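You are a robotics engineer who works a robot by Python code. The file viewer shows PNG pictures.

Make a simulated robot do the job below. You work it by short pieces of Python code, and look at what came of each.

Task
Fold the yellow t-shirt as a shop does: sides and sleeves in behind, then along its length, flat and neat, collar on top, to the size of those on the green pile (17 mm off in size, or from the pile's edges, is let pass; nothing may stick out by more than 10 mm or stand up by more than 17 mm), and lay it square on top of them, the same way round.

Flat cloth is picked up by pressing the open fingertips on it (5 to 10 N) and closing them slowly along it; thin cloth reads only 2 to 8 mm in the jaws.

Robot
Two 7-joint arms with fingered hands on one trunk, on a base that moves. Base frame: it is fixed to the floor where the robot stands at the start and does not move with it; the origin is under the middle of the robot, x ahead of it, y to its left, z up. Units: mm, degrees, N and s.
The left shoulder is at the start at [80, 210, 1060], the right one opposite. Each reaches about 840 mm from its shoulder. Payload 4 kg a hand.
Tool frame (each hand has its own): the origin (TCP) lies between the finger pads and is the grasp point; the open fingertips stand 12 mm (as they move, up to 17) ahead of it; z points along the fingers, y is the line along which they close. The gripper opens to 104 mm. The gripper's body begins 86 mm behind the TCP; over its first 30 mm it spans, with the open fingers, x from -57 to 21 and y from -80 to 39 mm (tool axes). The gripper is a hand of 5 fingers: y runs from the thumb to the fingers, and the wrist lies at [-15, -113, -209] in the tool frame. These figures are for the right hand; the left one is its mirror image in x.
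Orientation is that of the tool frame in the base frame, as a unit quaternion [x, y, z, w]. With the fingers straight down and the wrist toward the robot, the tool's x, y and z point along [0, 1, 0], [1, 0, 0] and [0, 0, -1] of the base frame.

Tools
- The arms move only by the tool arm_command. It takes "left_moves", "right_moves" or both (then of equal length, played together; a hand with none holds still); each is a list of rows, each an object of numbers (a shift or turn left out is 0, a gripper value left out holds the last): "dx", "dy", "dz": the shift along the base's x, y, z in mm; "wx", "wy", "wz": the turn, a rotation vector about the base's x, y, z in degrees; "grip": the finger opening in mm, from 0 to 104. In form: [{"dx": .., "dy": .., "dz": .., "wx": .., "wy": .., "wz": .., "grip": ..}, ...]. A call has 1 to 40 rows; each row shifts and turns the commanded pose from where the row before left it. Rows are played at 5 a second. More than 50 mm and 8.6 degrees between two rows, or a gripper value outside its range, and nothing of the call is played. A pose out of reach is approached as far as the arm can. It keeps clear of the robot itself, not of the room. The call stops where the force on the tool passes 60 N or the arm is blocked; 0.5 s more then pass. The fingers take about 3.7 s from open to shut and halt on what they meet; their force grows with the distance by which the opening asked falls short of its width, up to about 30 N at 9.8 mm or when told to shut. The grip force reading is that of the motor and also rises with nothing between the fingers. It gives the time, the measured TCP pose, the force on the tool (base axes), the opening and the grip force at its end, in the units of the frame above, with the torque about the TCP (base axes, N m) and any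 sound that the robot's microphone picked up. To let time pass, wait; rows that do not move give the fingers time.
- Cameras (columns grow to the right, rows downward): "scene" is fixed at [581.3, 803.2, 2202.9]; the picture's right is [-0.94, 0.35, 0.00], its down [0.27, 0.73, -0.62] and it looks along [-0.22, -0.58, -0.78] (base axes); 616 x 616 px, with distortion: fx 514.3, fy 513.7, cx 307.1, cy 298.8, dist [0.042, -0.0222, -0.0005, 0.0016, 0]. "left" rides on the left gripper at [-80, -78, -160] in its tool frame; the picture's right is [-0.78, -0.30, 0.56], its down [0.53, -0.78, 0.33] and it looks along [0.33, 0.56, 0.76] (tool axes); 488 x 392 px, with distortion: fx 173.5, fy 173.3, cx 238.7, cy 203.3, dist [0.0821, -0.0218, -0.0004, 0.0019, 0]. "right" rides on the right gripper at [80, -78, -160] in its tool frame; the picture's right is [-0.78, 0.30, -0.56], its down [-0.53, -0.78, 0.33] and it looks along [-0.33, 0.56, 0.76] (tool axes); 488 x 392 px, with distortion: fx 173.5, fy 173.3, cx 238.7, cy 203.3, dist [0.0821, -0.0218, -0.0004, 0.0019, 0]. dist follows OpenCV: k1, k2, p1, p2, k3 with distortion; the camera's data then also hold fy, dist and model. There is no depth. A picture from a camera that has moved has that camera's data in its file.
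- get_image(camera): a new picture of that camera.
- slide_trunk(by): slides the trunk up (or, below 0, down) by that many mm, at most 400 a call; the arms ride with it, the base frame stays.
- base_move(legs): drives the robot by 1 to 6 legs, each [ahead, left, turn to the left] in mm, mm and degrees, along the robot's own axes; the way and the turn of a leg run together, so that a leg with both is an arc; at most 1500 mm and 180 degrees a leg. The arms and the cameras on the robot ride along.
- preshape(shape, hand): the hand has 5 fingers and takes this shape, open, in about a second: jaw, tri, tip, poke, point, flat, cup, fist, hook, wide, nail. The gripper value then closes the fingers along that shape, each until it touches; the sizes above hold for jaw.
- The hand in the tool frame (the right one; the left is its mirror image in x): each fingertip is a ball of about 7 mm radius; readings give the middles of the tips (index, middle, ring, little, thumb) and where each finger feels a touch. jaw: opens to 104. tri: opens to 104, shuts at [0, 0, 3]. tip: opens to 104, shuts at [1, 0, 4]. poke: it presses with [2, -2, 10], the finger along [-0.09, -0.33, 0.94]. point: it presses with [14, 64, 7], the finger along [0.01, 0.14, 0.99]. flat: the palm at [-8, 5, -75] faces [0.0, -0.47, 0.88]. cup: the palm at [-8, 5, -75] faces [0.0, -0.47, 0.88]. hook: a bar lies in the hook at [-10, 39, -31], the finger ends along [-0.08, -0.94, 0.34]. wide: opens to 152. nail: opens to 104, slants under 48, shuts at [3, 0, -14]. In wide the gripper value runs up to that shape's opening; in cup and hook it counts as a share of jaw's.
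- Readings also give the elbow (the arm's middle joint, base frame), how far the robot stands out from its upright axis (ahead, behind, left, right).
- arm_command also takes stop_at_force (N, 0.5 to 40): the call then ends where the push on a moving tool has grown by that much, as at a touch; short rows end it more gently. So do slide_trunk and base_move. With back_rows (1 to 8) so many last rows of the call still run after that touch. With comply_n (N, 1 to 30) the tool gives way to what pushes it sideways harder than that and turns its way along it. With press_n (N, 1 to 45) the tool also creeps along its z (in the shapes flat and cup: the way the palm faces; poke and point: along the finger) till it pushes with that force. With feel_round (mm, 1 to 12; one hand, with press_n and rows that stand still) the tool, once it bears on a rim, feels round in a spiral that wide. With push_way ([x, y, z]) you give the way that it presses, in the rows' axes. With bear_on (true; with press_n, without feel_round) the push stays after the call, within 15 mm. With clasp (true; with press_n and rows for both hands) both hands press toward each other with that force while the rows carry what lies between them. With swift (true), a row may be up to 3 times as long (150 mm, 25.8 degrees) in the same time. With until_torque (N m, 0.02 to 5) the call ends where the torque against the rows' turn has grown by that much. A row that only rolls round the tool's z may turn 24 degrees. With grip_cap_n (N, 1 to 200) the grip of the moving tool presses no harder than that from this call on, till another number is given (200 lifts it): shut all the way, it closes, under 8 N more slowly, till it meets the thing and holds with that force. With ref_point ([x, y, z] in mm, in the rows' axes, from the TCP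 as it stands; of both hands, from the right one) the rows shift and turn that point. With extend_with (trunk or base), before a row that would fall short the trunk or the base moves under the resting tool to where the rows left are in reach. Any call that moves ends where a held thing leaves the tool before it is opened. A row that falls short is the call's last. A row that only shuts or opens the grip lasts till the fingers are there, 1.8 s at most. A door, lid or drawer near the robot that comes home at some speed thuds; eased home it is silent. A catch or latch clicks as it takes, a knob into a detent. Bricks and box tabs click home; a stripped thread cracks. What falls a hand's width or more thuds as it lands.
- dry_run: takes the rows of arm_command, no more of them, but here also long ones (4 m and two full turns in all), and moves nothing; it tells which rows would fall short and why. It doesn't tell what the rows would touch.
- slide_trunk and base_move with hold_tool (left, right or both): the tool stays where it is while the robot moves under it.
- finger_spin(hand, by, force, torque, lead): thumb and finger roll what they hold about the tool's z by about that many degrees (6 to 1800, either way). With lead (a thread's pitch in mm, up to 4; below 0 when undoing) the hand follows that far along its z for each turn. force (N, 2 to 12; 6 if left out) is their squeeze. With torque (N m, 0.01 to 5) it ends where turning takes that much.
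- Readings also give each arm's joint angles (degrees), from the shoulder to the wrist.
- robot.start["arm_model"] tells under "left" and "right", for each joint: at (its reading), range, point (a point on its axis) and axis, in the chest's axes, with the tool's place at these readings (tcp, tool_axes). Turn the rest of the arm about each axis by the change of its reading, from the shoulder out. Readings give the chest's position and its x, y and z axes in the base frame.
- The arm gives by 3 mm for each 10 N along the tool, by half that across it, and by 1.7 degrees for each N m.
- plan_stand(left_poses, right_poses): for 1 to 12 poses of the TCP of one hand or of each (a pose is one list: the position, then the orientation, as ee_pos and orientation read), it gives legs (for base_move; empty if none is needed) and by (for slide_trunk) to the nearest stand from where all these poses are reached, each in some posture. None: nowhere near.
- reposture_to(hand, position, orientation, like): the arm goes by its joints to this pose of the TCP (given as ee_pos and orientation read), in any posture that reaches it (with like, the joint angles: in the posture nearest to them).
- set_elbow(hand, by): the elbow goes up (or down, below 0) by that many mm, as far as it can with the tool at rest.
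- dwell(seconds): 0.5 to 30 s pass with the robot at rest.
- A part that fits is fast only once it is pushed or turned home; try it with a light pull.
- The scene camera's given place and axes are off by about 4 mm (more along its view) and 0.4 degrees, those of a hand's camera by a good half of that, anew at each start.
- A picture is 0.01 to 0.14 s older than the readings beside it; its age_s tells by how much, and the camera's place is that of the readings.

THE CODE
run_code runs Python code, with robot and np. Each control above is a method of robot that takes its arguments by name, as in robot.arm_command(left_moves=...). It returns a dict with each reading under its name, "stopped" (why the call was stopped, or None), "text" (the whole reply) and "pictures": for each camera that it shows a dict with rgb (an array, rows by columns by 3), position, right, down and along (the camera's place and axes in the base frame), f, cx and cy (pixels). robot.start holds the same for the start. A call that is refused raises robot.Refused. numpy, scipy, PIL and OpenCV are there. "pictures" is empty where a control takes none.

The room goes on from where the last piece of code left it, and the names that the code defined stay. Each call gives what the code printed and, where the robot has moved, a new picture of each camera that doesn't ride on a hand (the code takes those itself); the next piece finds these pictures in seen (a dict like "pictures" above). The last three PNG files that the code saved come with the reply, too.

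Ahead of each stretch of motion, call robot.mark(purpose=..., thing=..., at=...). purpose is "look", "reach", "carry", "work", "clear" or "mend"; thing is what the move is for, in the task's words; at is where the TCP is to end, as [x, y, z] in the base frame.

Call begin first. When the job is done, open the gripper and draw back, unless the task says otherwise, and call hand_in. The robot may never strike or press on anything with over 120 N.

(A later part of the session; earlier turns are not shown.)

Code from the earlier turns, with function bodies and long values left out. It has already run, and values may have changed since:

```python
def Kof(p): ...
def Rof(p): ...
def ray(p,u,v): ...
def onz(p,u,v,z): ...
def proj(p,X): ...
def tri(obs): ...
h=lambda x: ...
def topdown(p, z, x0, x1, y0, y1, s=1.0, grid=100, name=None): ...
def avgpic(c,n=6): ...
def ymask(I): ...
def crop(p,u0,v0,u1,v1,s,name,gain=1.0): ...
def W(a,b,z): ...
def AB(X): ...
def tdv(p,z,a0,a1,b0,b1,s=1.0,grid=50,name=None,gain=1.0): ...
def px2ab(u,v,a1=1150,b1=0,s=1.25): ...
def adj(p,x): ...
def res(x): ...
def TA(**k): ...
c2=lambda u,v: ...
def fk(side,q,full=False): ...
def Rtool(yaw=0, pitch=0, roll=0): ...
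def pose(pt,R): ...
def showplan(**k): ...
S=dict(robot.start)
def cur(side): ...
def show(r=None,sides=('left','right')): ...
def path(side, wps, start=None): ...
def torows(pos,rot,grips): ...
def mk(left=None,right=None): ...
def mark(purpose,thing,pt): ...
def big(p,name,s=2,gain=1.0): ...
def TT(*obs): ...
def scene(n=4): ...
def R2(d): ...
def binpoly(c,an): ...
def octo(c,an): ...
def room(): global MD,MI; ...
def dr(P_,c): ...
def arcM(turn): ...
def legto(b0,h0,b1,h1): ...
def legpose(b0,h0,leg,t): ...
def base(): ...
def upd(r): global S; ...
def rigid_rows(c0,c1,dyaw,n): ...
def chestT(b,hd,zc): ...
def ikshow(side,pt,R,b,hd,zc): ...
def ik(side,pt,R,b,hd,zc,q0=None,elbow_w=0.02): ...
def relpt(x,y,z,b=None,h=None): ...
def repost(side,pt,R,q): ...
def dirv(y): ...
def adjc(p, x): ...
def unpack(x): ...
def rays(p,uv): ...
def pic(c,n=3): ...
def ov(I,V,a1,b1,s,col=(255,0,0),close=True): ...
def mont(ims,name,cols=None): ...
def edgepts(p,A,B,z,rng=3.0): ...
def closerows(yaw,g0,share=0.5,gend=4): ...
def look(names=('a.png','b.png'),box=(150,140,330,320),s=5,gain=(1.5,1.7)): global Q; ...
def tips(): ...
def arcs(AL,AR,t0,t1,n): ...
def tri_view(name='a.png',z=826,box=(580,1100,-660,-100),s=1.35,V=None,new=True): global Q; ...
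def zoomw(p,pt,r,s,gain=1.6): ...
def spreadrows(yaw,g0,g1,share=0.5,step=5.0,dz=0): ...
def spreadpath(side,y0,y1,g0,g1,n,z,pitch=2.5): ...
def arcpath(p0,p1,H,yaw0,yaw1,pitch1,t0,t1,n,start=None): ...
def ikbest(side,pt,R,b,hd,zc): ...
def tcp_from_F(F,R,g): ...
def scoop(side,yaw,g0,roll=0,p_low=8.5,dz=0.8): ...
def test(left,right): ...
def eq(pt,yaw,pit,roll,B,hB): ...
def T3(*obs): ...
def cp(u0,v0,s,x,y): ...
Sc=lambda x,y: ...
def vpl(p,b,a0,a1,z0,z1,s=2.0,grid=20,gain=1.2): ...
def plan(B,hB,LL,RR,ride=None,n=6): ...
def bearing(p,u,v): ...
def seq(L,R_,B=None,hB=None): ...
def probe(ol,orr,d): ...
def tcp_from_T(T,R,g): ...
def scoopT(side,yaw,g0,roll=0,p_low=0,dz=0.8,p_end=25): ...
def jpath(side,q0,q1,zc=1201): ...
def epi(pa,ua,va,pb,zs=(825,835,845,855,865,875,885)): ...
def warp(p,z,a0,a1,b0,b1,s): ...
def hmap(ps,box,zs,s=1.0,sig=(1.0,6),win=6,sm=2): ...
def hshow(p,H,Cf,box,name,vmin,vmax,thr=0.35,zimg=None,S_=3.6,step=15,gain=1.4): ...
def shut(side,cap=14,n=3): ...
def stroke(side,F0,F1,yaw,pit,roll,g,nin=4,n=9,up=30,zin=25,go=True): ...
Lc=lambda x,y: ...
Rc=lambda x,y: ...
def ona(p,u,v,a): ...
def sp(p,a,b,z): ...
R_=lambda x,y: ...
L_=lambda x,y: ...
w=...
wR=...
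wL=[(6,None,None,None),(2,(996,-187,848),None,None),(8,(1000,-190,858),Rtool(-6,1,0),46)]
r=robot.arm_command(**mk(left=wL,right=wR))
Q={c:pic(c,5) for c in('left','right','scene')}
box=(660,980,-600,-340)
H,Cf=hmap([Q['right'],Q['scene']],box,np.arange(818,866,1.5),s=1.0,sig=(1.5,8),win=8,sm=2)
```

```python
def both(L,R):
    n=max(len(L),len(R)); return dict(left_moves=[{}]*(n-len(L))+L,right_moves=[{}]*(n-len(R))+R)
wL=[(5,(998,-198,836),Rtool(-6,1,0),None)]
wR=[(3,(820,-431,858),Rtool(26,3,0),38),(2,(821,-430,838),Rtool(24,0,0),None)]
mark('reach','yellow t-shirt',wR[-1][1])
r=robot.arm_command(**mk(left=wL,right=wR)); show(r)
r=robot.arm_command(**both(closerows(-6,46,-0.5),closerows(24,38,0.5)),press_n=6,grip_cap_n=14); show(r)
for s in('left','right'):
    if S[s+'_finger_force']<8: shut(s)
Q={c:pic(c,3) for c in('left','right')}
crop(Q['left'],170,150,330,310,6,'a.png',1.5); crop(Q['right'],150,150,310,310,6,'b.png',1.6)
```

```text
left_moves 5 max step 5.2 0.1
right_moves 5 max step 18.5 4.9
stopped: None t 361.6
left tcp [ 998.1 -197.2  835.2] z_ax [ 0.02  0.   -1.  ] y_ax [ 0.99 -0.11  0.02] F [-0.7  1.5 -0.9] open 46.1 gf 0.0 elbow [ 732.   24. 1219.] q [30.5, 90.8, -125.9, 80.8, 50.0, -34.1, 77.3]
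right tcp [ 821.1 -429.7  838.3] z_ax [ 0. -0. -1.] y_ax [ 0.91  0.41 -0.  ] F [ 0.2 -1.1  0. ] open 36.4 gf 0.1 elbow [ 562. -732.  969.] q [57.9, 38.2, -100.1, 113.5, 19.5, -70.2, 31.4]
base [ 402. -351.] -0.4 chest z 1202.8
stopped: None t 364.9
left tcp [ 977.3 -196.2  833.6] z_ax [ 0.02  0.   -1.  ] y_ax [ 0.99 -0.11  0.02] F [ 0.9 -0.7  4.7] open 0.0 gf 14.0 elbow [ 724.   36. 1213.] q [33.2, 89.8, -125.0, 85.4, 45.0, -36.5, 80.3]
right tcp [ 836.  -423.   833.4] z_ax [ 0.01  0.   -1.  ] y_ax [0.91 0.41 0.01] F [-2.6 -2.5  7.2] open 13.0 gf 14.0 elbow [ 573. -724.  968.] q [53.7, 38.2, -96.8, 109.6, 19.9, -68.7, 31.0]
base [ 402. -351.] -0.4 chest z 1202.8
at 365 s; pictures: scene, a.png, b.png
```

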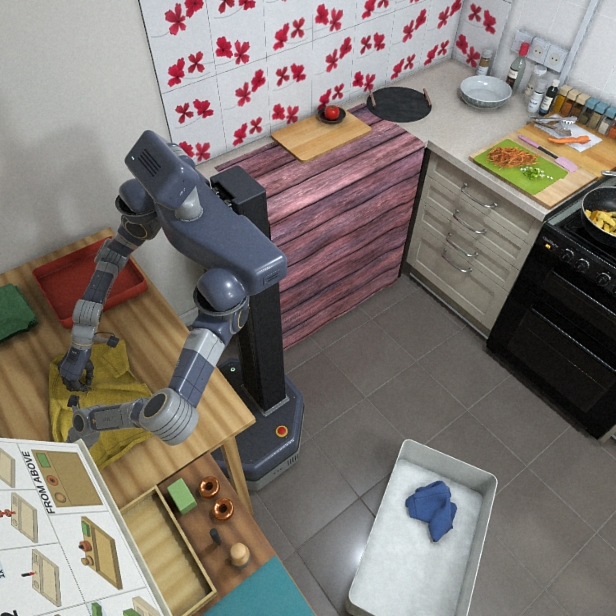

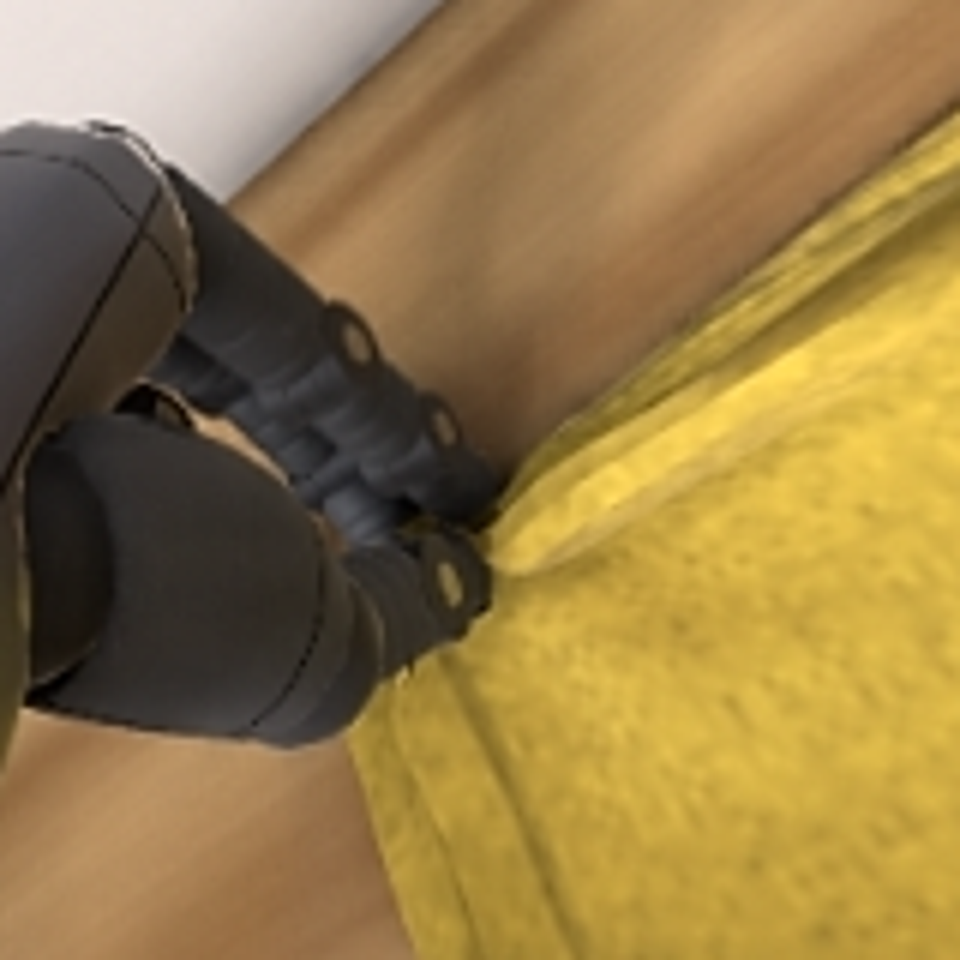

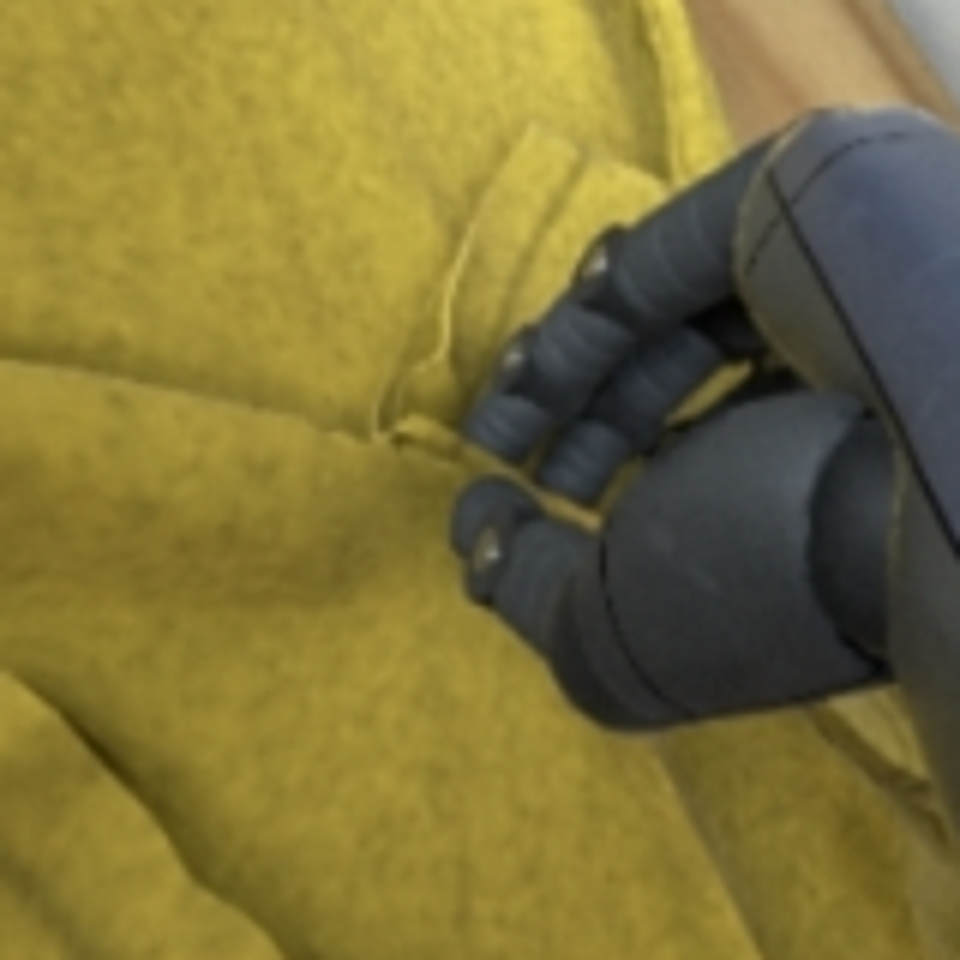

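```python
tri_view('a.png',z=830,box=(600,1090,-640,-100),s=1.4)
big(Q['right'],'b.png',2,1.5); crop(Q['right'],150,60,260,170,8,'c.png',1.6); tips()
print({k:v for k,v in S.items() if 'touch' in k or 'finger' in k})
```

```text
left [[-7.7, 4.4, 5.1], [10.8, 4.1, 5.3], [26.3, -1.4, 0.5], [43.5, 1.7, -11.0], [0.7, -8.7, 3.1]] None
right [[6.4, 12.0, 2.6], [-11.7, 12.4, 3.4], [-28.5, 10.0, -0.5], [-42.2, 11.3, -11.8], [1.7, -3.0, 0.3]] None
{'left_finger_force': 14.0, 'left_fingertips': [[-7.7, 4.4, 5.1], [10.8, 4.1, 5.3], [26.3, -1.4, 0.5], [43.5, 1.7, -11.0], [0.7, -8.7, 3.1]], 'right_finger_force': 14.0, 'right_fingertips': [[6.4, 12.0, 2.6], [-11.7, 12.4, 3.4], [-28.5, 10.0, -0.5], [-42.2, 11.3, -11.8], [1.7, -3.0, 0.3]]}
at 368 s; pictures: a.png, b.png, c.png
```

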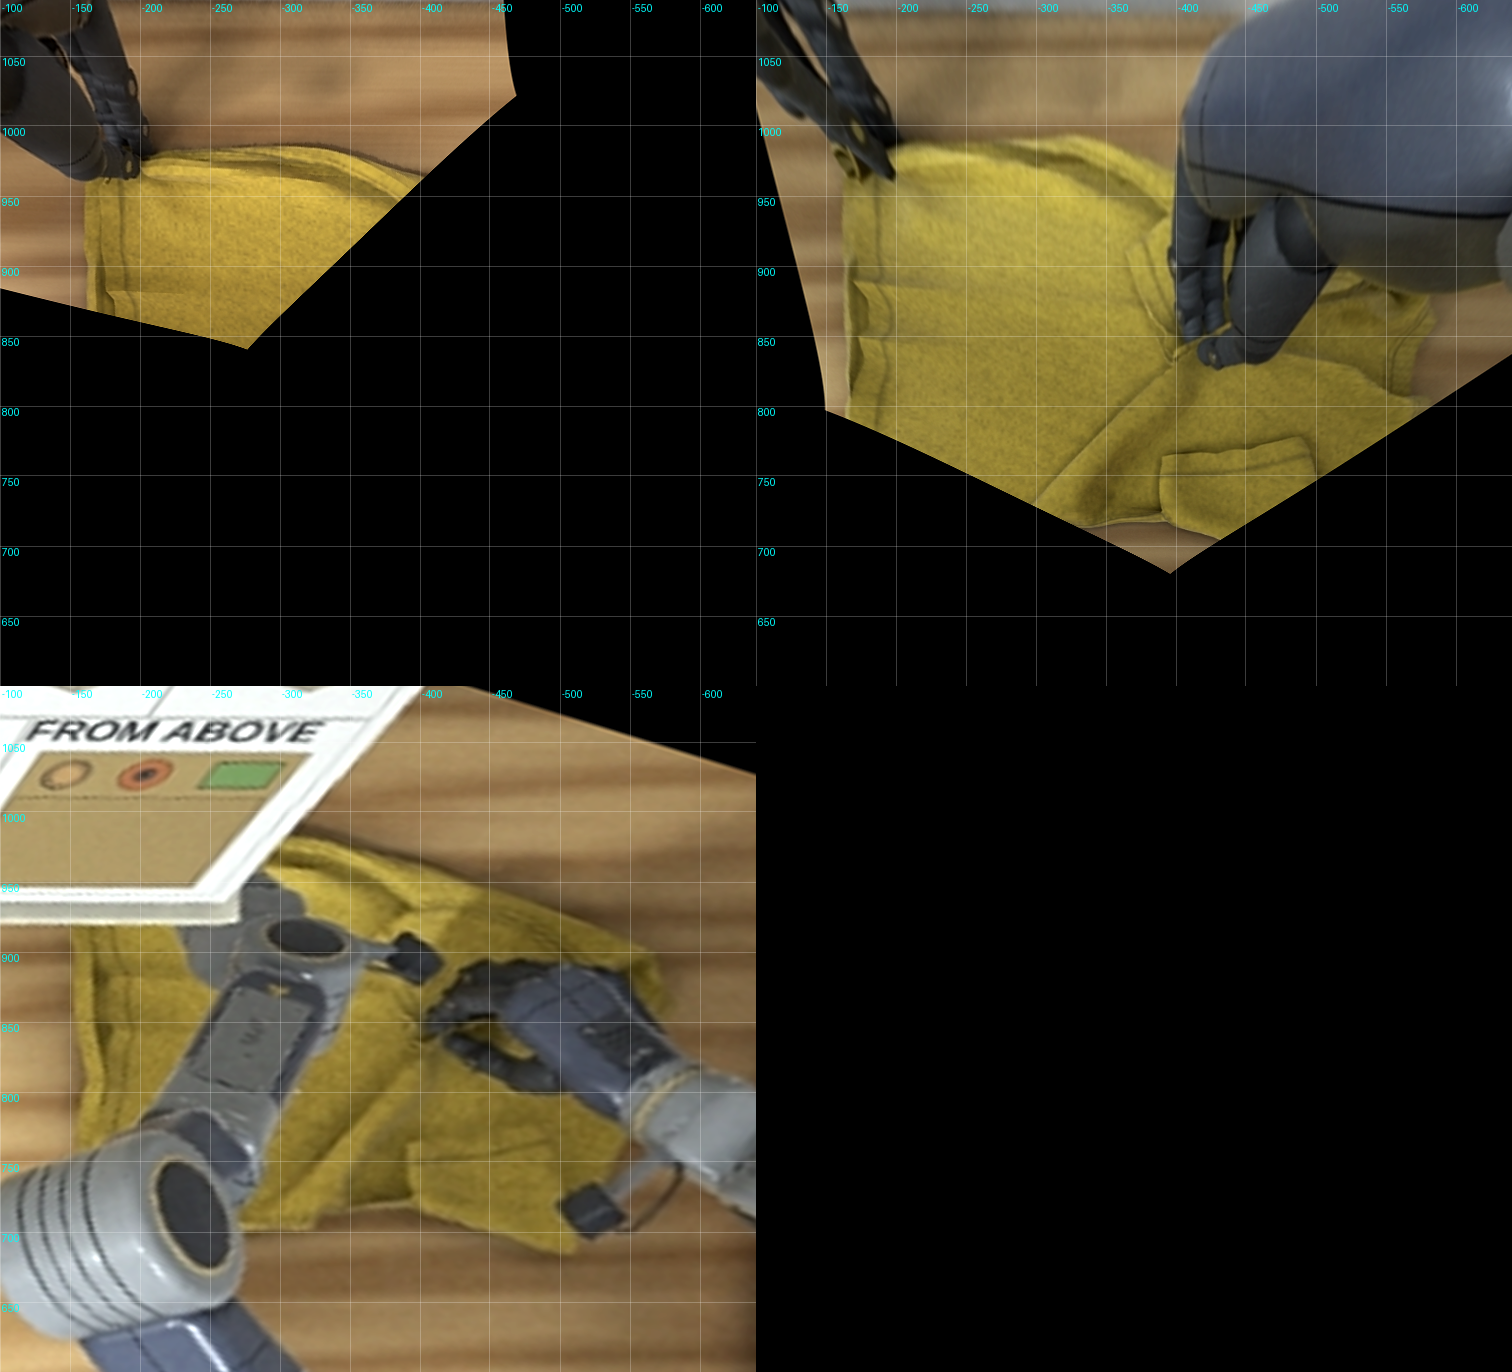

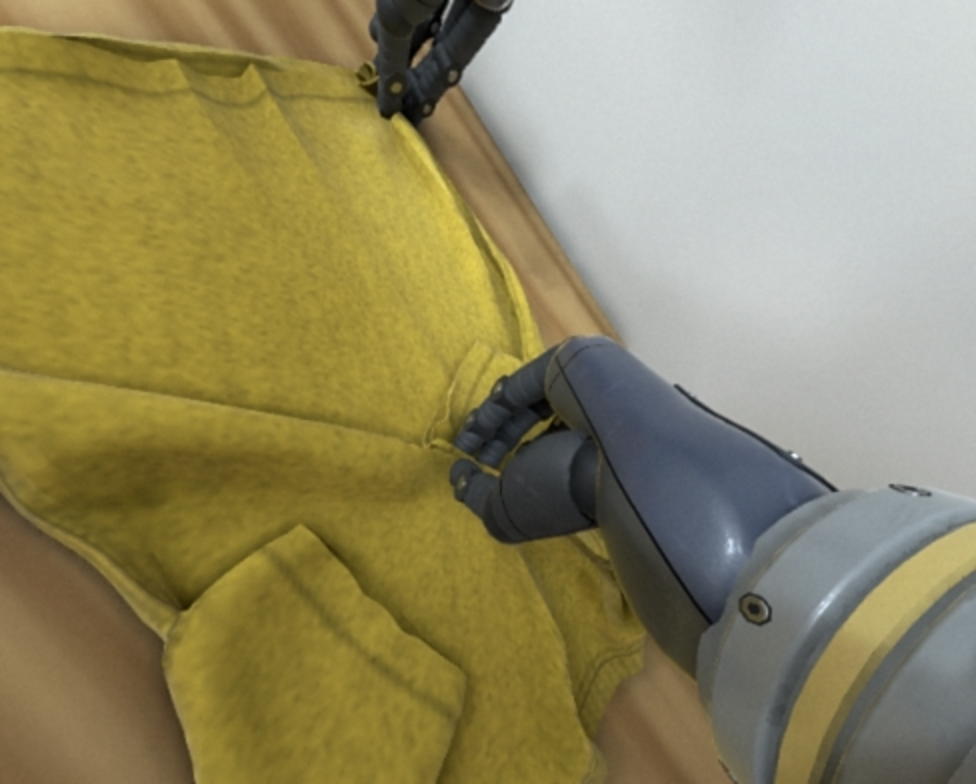

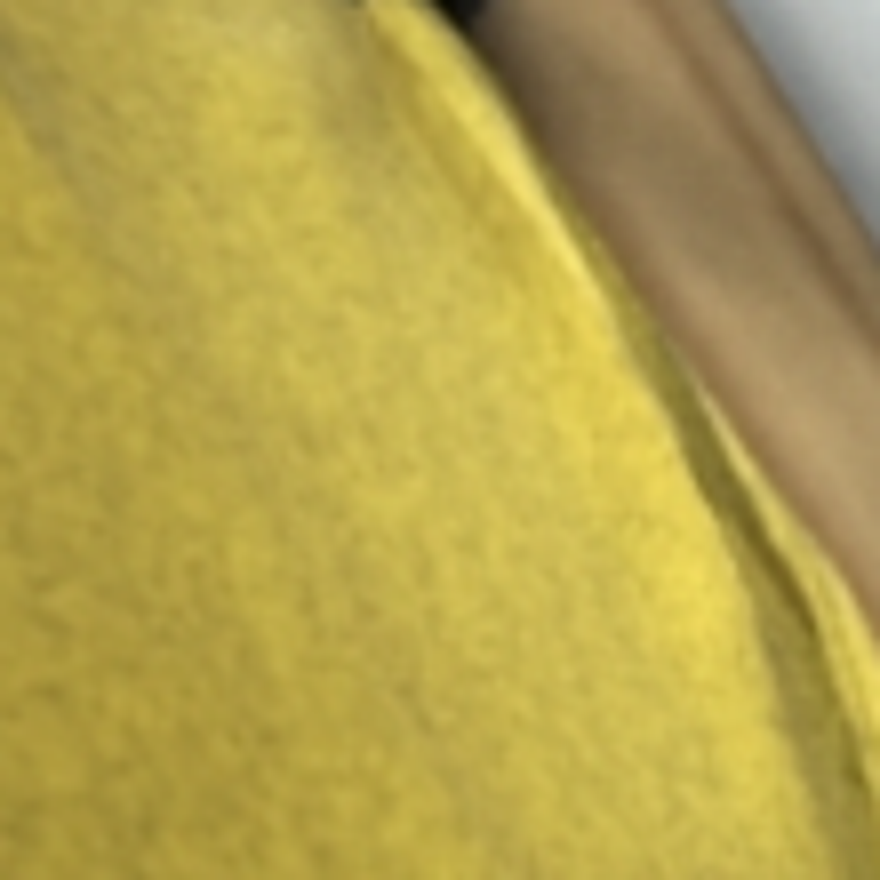

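```python
R=spreadrows(24,13,46,share=-0.5,step=5,dz=-0.5)+[{},{}]
L=[{}]*(len(R)-4)+[dict(dz=5.),dict(dz=5.),dict(dz=5.),{}]
mark('mend','yellow t-shirt',(821,-430,833))
r=robot.arm_command(left_moves=L,right_moves=R); show(r)
tri_view('a.png',z=830,box=(600,1090,-640,-100),s=1.4)
crop(Q['left'],170,150,330,310,6,'b.png',1.5); big(Q['right'],'c.png',2,1.5)
```

```text
stopped: None t 369.9
left tcp [ 977.4 -195.1  845. ] z_ax [ 0.02  0.   -1.  ] y_ax [ 0.99 -0.11  0.02] F [-0.7  0.4 -3.8] open 0.0 gf 14.1 elbow [ 721.   39. 1222.] q [33.8, 91.6, -124.2, 86.9, 46.8, -37.2, 79.3]
right tcp [ 822.  -429.   833.4] z_ax [ 0.01  0.   -1.  ] y_ax [0.91 0.41 0.01] F [1.1 0.1 6.3] open 33.8 gf 4.8 elbow [ 556. -730.  967.] q [59.1, 37.4, -101.4, 112.9, 18.5, -68.7, 31.0]
base [ 402. -351.] -0.4 chest z 1202.7
at 370 s; pictures: scene, a.png, b.png, c.png
```

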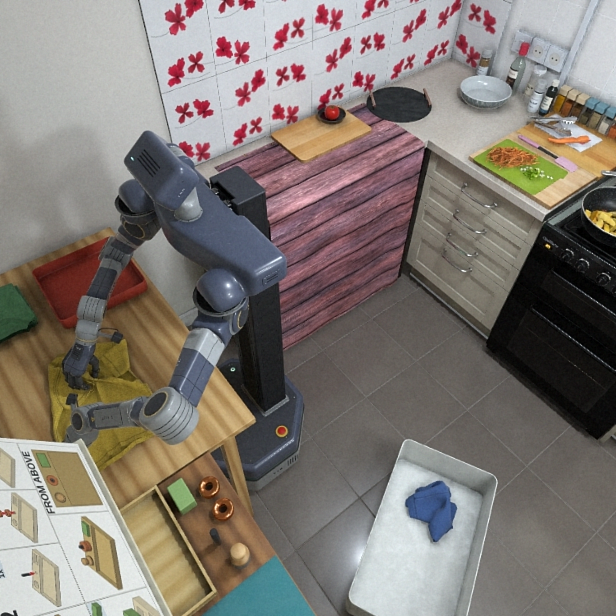

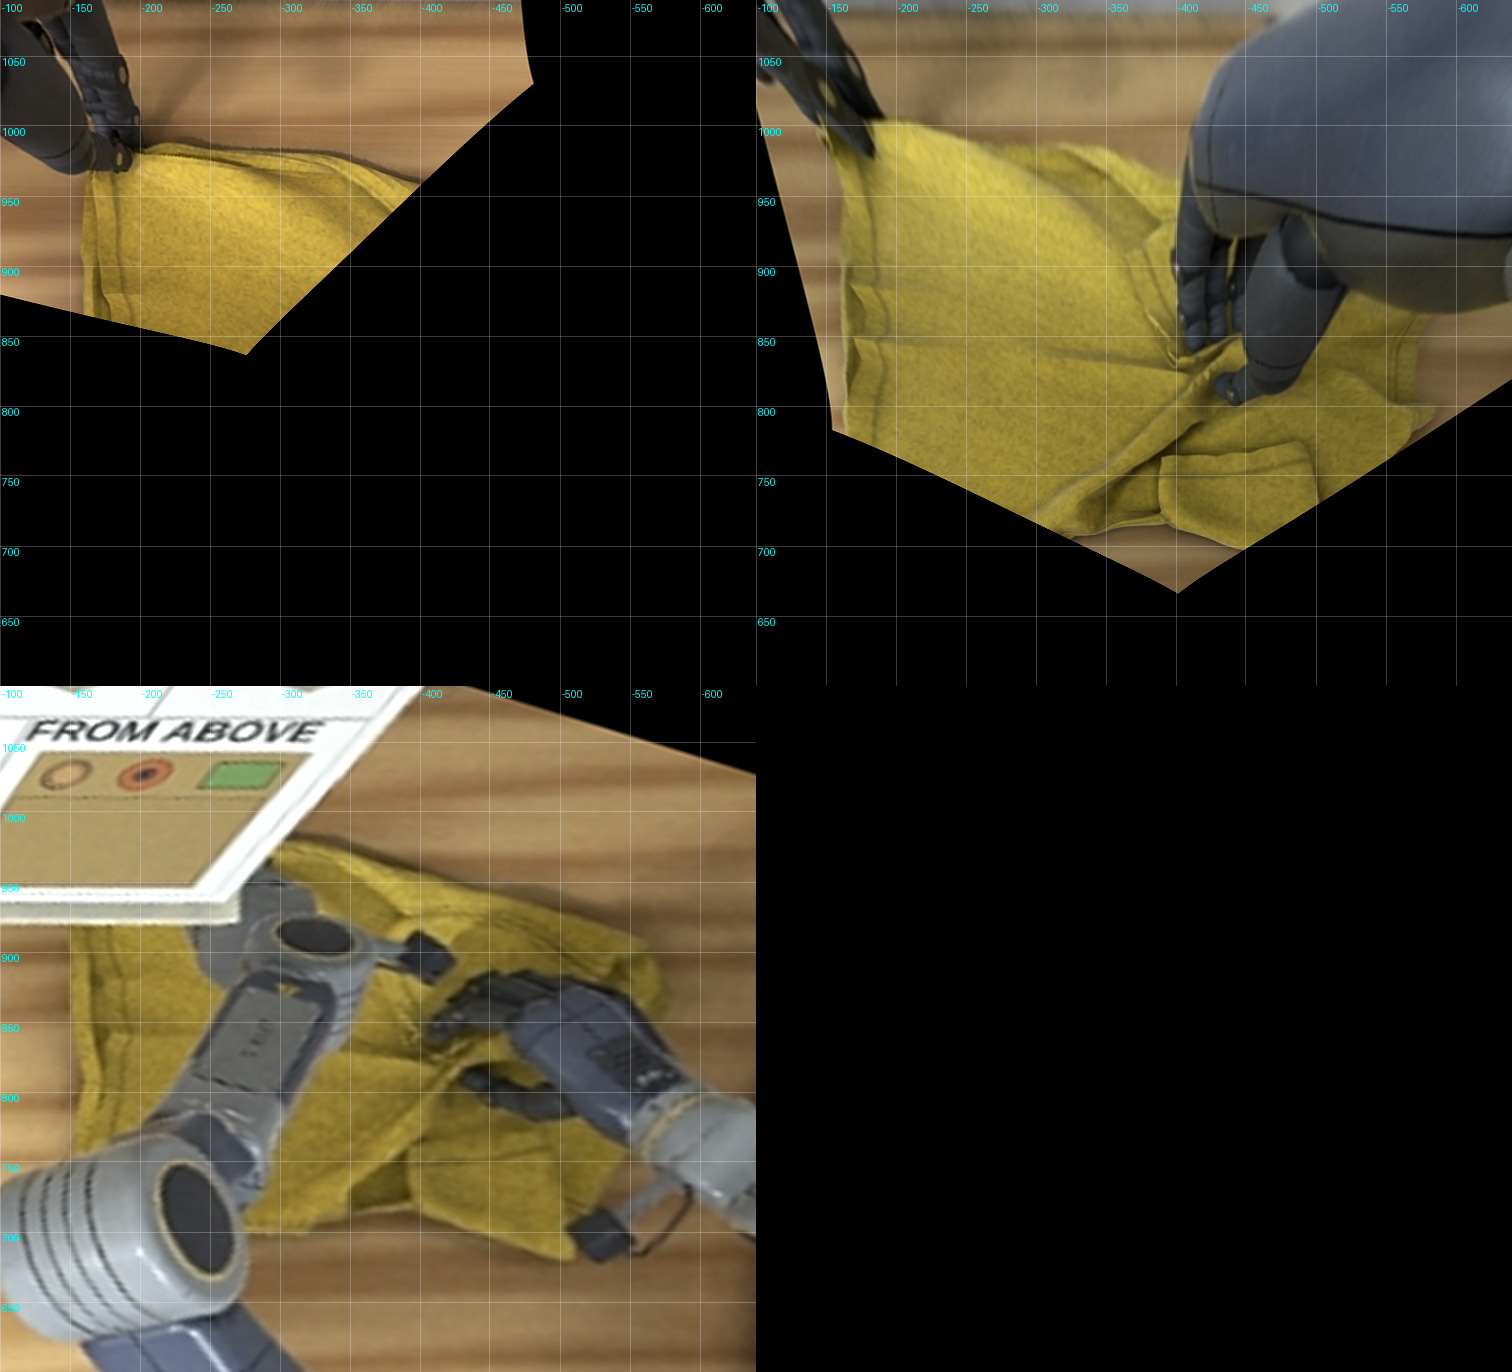

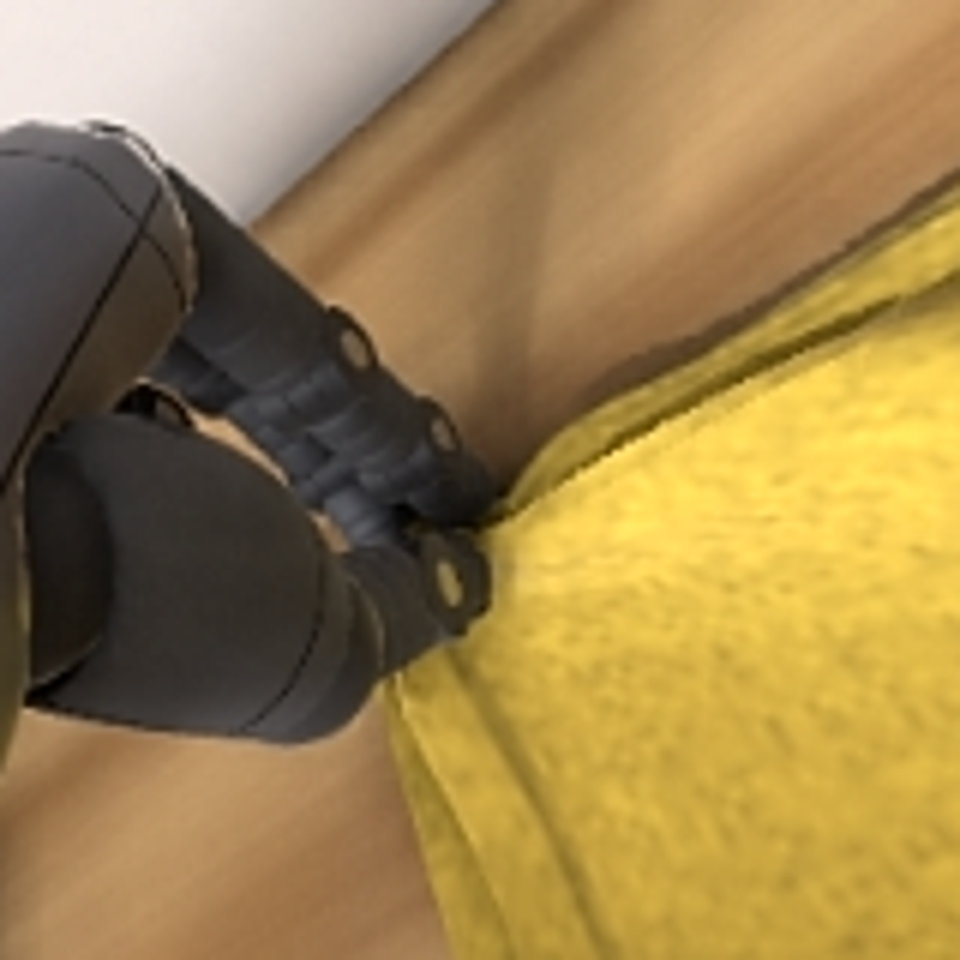

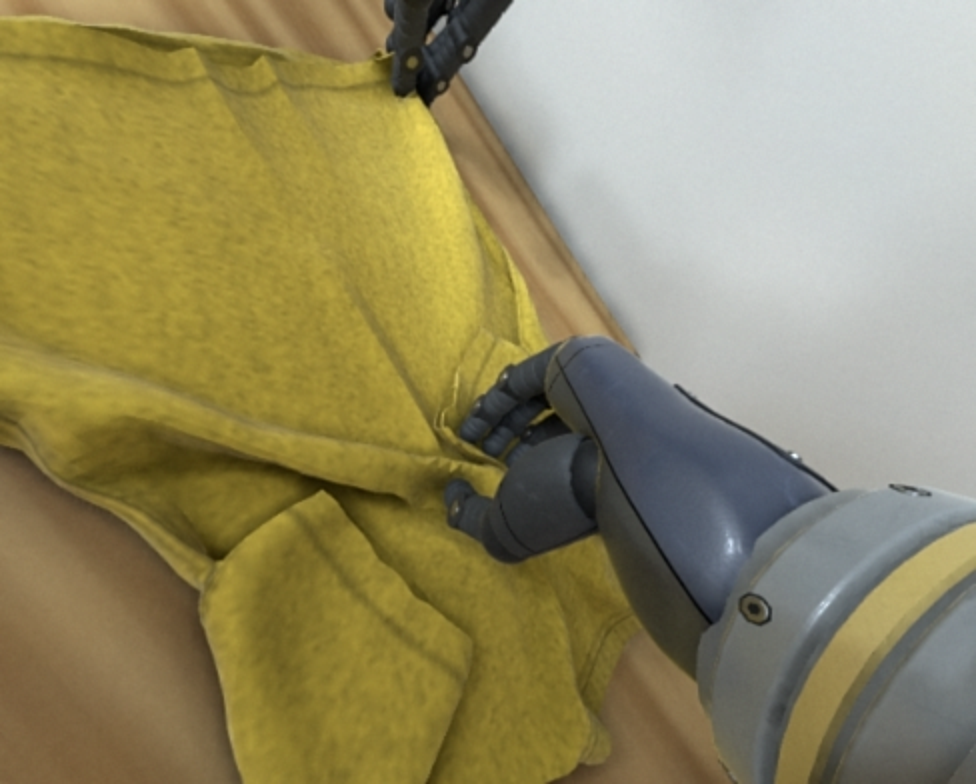

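```python
Q={c:pic(c,6) for c in('right','scene')}
crop(Q['right'],195,185,285,275,11,'a.png',1.7)
u=proj(Q['scene'],W(825,-425,835)[None])[0]; print(u); u0,v0=int(u[0])-22,int(u[1])-22
crop(Q['scene'],u0,v0,u0+44,v0+44,20,'b.png',1.3); print(u0,v0); tips()
```

```text
[ 90.95744326 380.03725507]
68 358
left [[-6.1, 4.1, 4.2], [10.8, 4.1, 5.3], [26.3, -1.4, 0.5], [43.5, 1.7, -11.0], [0.7, -8.7, 3.1]] None
right [[5.7, 22.1, 3.3], [-11.5, 23.7, 3.5], [-27.0, 22.1, -0.1], [-42.3, 24.7, -12.2], [0.8, -14.5, -0.1]] None
at 370 s; pictures: a.png, b.png
```

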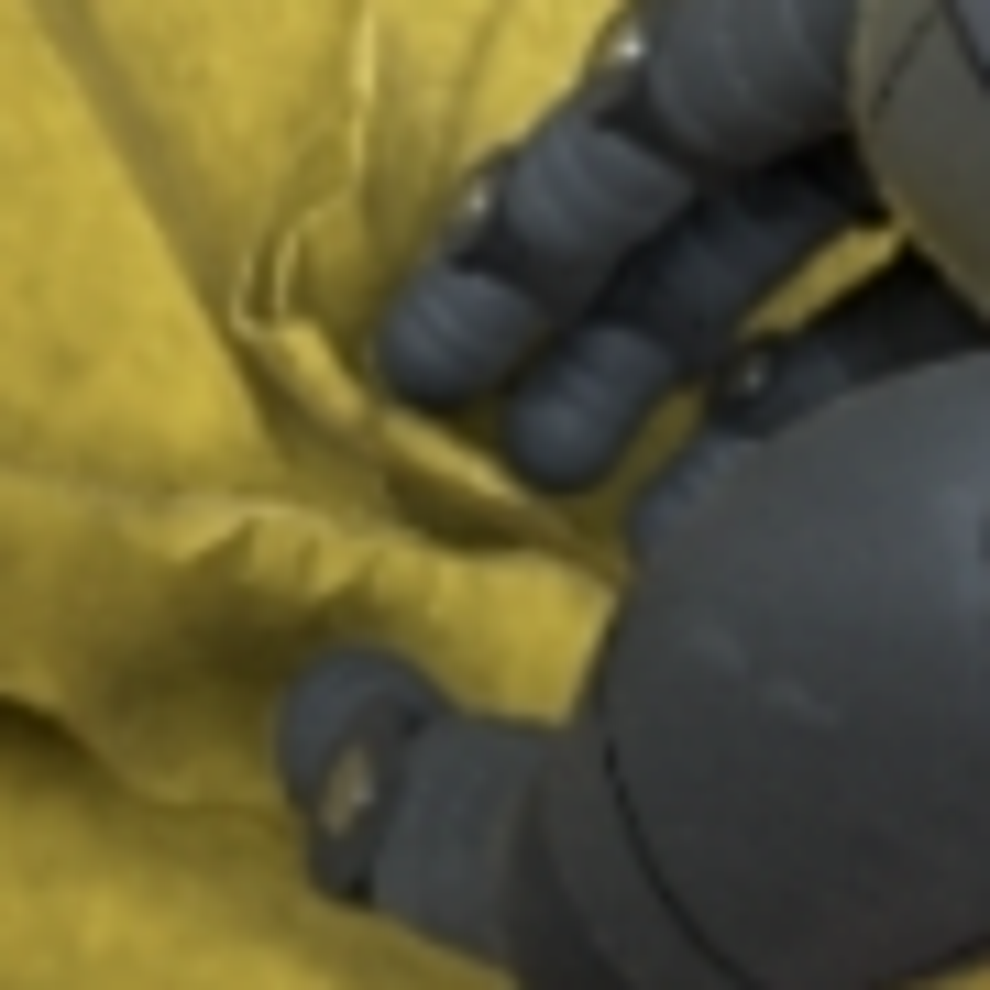

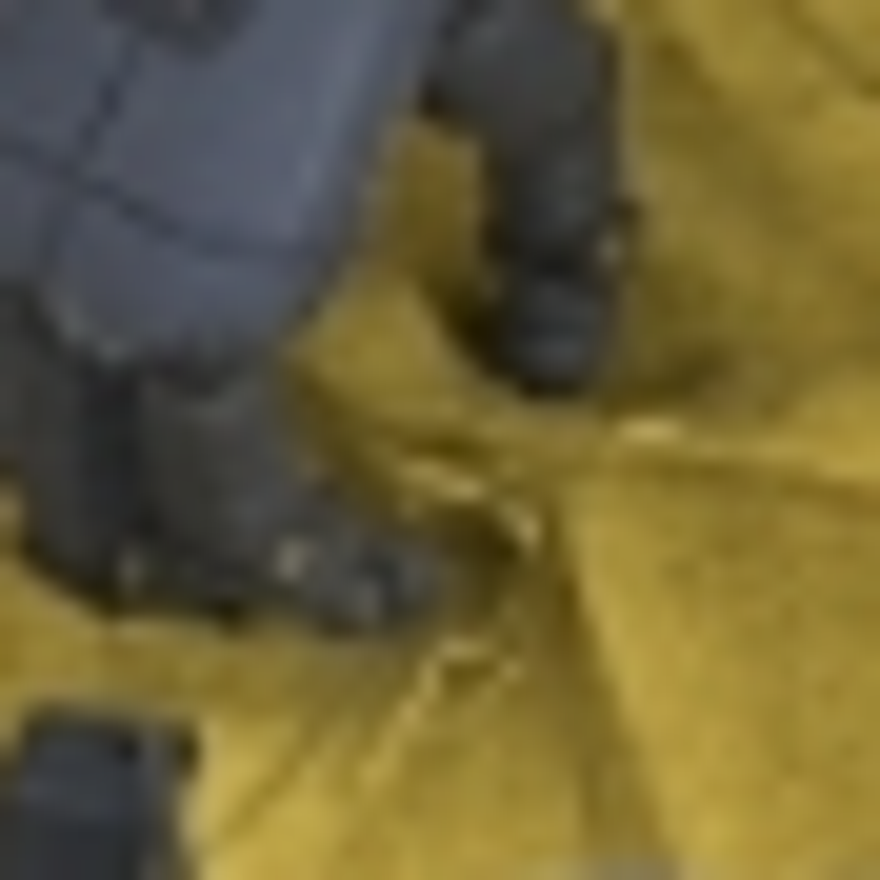

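```python
R_=lambda x,y:(Q['right'],*cp(195,185,11,x,y)); S_=lambda x,y:(Q['scene'],*cp(68,358,20,x,y))
print('index tip',T3(R_(440,350),S_(400,585)), cur('right')[0]+AB(cur('right')[1]@np.array([5.7,22.1,3.3])))
print('thumb',T3(R_(335,710),S_(555,345)), cur('right')[0]+AB(cur('right')[1]@np.array([0.8,-14.5,-0.1])))
print('cuff corner',T3(R_(290,335),S_(525,525)))
print('edge',T3(R_(445,455),S_(440,480)))
print('ridge',T3(R_(260,510),S_(650,428)))
print('cuff lip',T3(R_(320,215),S_(460,650)))
mont([tdv(Q['right'],838,770,890,-470,-350,7,gain=1.6),tdv(Q['scene'],838,770,890,-470,-350,7,gain=1.3)],'a.png',2)
```

```text
index tip (array([ 843., -413.,  831.]), [1.3, 1.3]) [ 839.93342395 -414.8197405   830.3110262 ]
thumb (array([ 807., -433.,  836.]), [0.8, 0.8]) [ 808.48507516 -434.23458336  833.34339072]
cuff corner (array([ 823., -402.,  842.]), [0.3, 0.3])
edge (array([ 831., -421.,  839.]), [0.8, 0.8])
ridge (array([ 804., -410.,  843.]), [4.0, 4.0])
cuff lip (array([ 840., -395.,  834.]), [0.4, 0.4])
at 370 s; pictures: a.png
```

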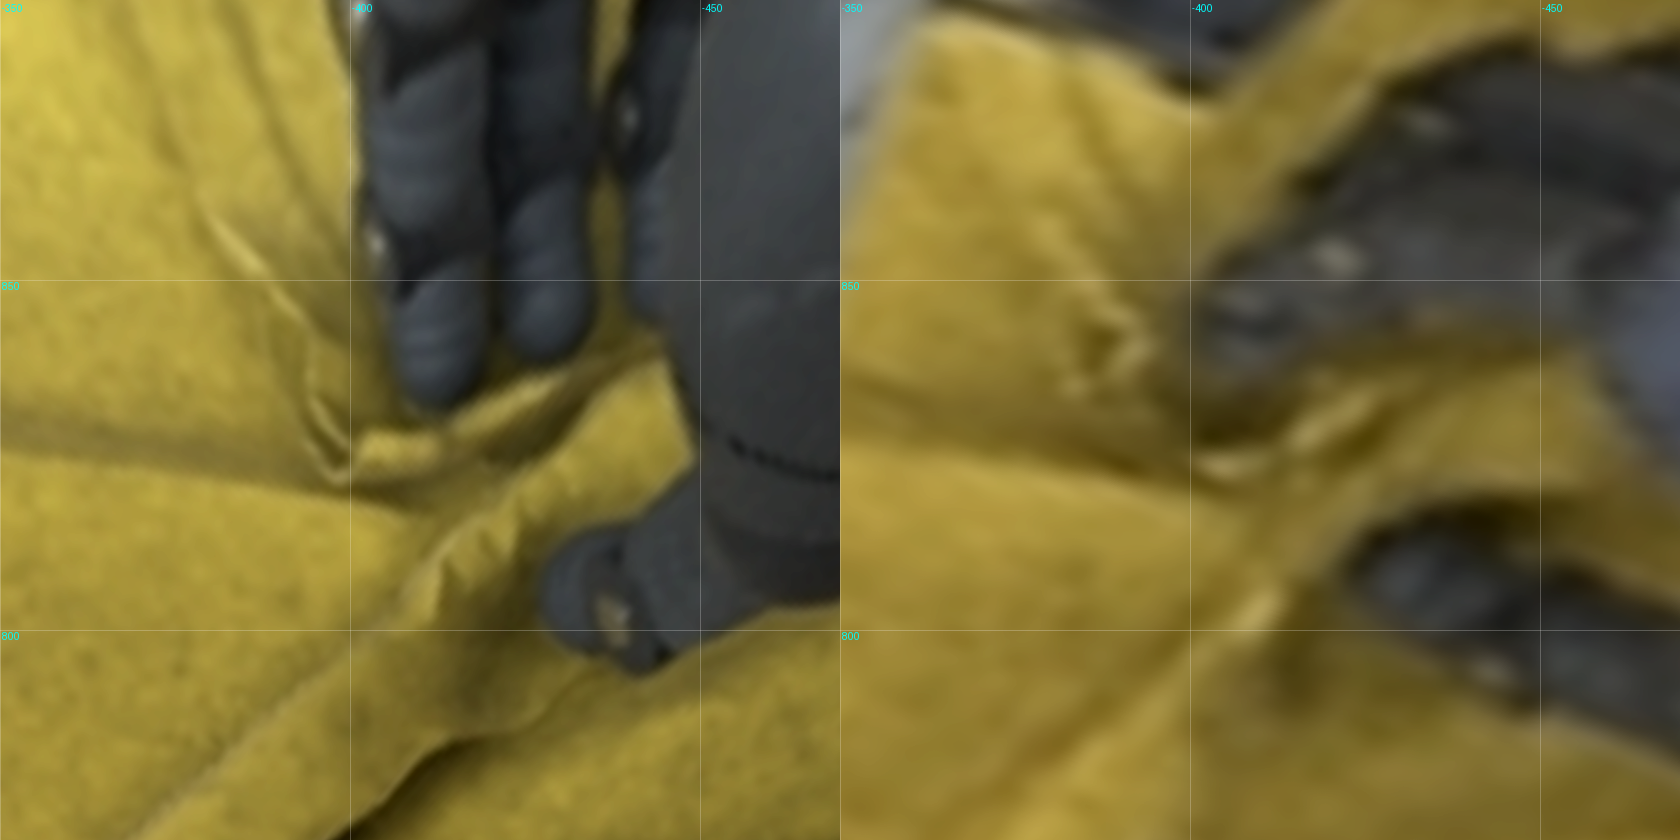

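```python
wR=[(2,(822,-427,850),Rtool(22,-10,0),None),(3,(829,-407,852),Rtool(12,-10,0),16),(2,(829,-406,840.5),Rtool(10,-5,0),None)]
mark('mend','yellow t-shirt',wR[-1][1])
r=robot.arm_command(**mk(right=wR)); show(r,('right',))
Q={c:pic(c,5) for c in('right','scene')}
crop(Q['right'],185,185,285,285,10,'a.png',1.7)
mont([tdv(Q['right'],838,770,890,-470,-350,7,gain=1.6),tdv(Q['scene'],838,770,890,-470,-350,7,gain=1.3)],'b.png',2)
```

```text
right_moves 7 max step 10.8 5.4
stopped: None t 372.4
right tcp [ 828.4 -406.5  837.5] z_ax [-0.1  -0.02 -1.  ] y_ax [ 0.98  0.18 -0.1 ] F [-0.7 -1.7  2.1] open 13.3 gf 0.1 elbow [ 607. -691.  963.] q [38.9, 37.2, -87.8, 107.8, 15.1, -84.5, 47.7]
base [ 402. -351.] -0.4 chest z 1202.8
at 372 s; pictures: scene, a.png, b.png
```

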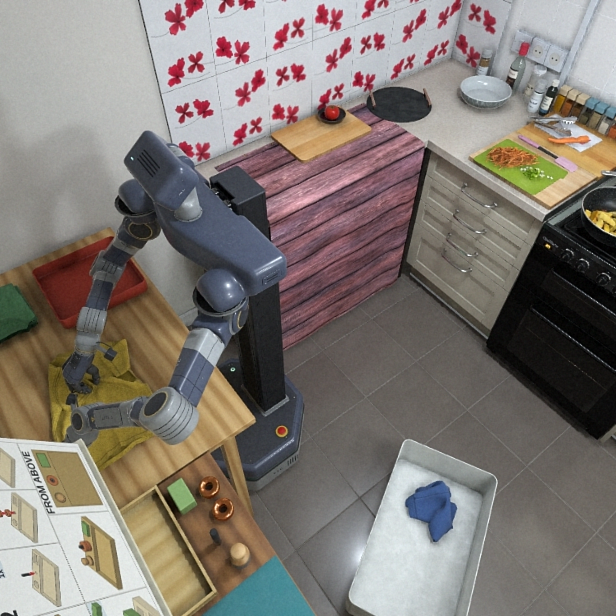

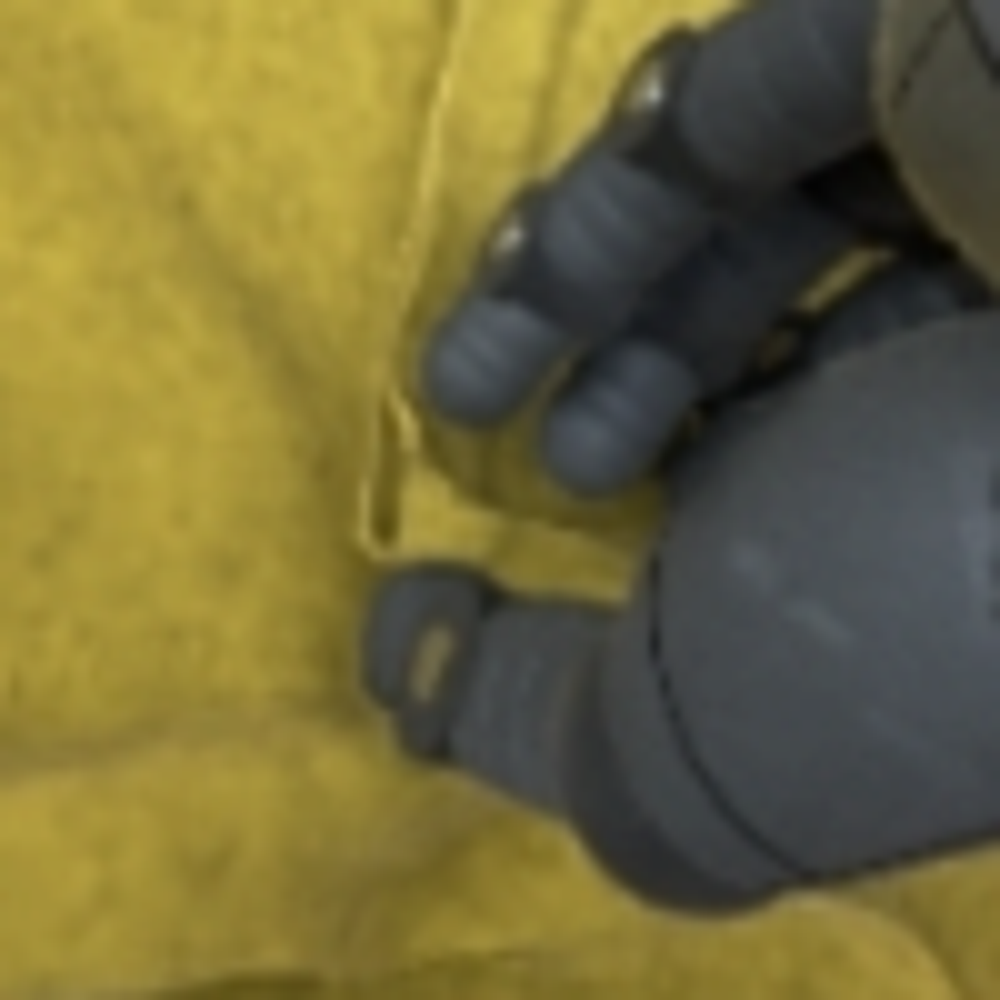

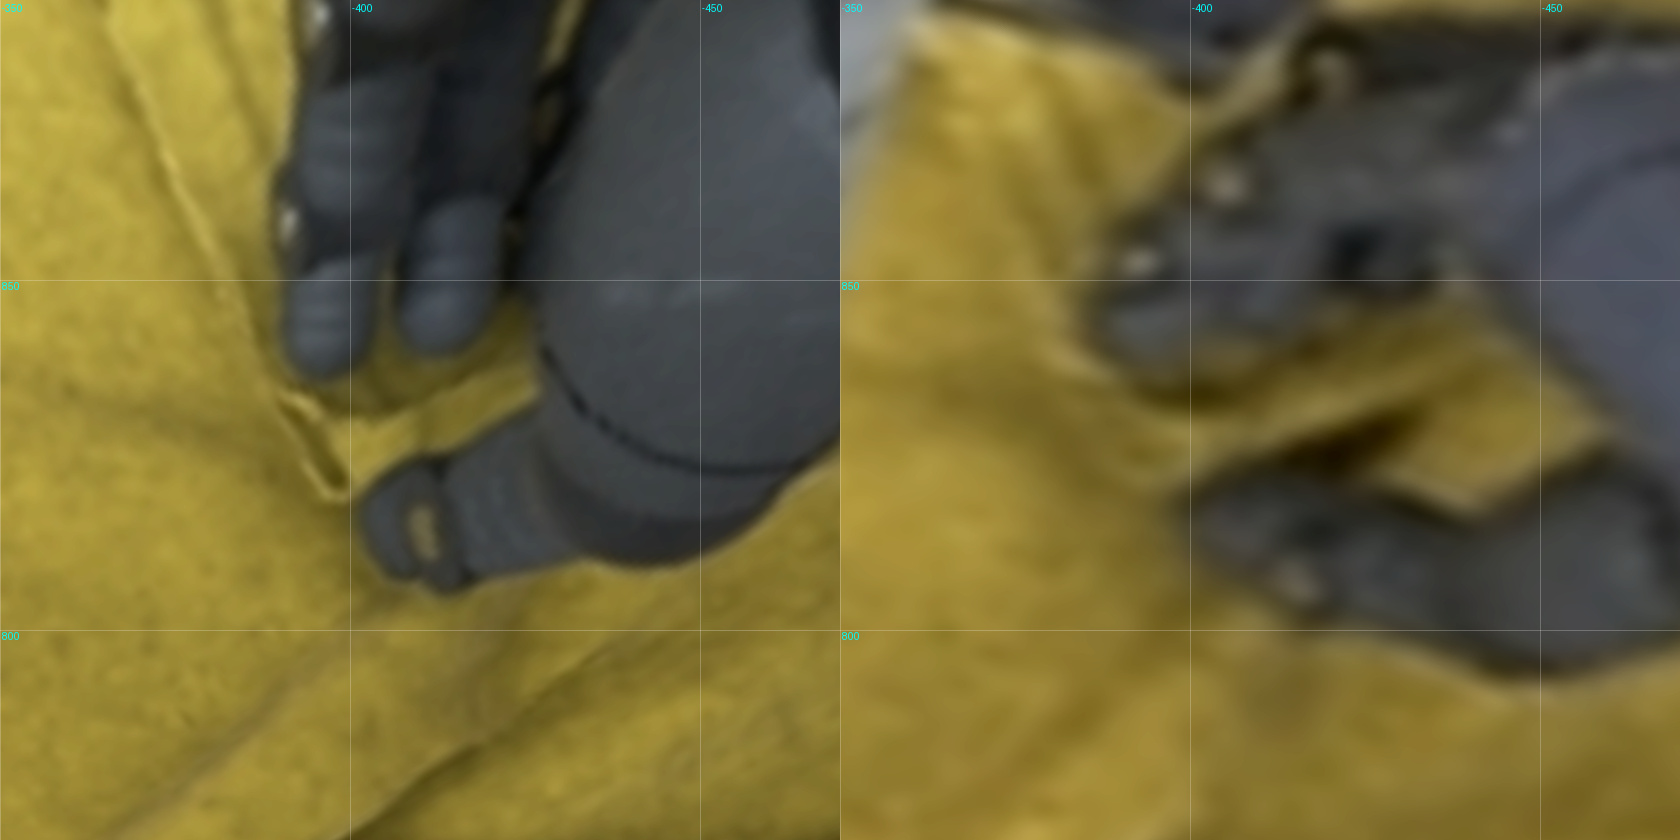

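```python
d=W(*(dirv(10)*2.2))
r=robot.arm_command(right_moves=[dict(dx=float(d[0]),dy=float(d[1]),grip=0.),dict(dx=float(d[0]),dy=float(d[1])),{},{}],grip_cap_n=14); show(r,('right',))
if S['right_finger_force']<8: shut('right')
Q={c:pic(c,3) for c in('right',)}
crop(Q['right'],185,185,285,285,10,'a.png',1.7)
```

```text
stopped: None t 373.6
right tcp [ 832.4 -406.1  837.2] z_ax [-0.1  -0.02 -0.99] y_ax [ 0.98  0.18 -0.1 ] F [-1.  -0.9  1.4] open 0.0 gf 14.2 elbow [ 609. -690.  964.] q [38.2, 37.5, -87.0, 107.0, 15.5, -84.2, 47.5]
base [ 402. -351.] -0.4 chest z 1202.7
at 374 s; pictures: scene, a.png
```

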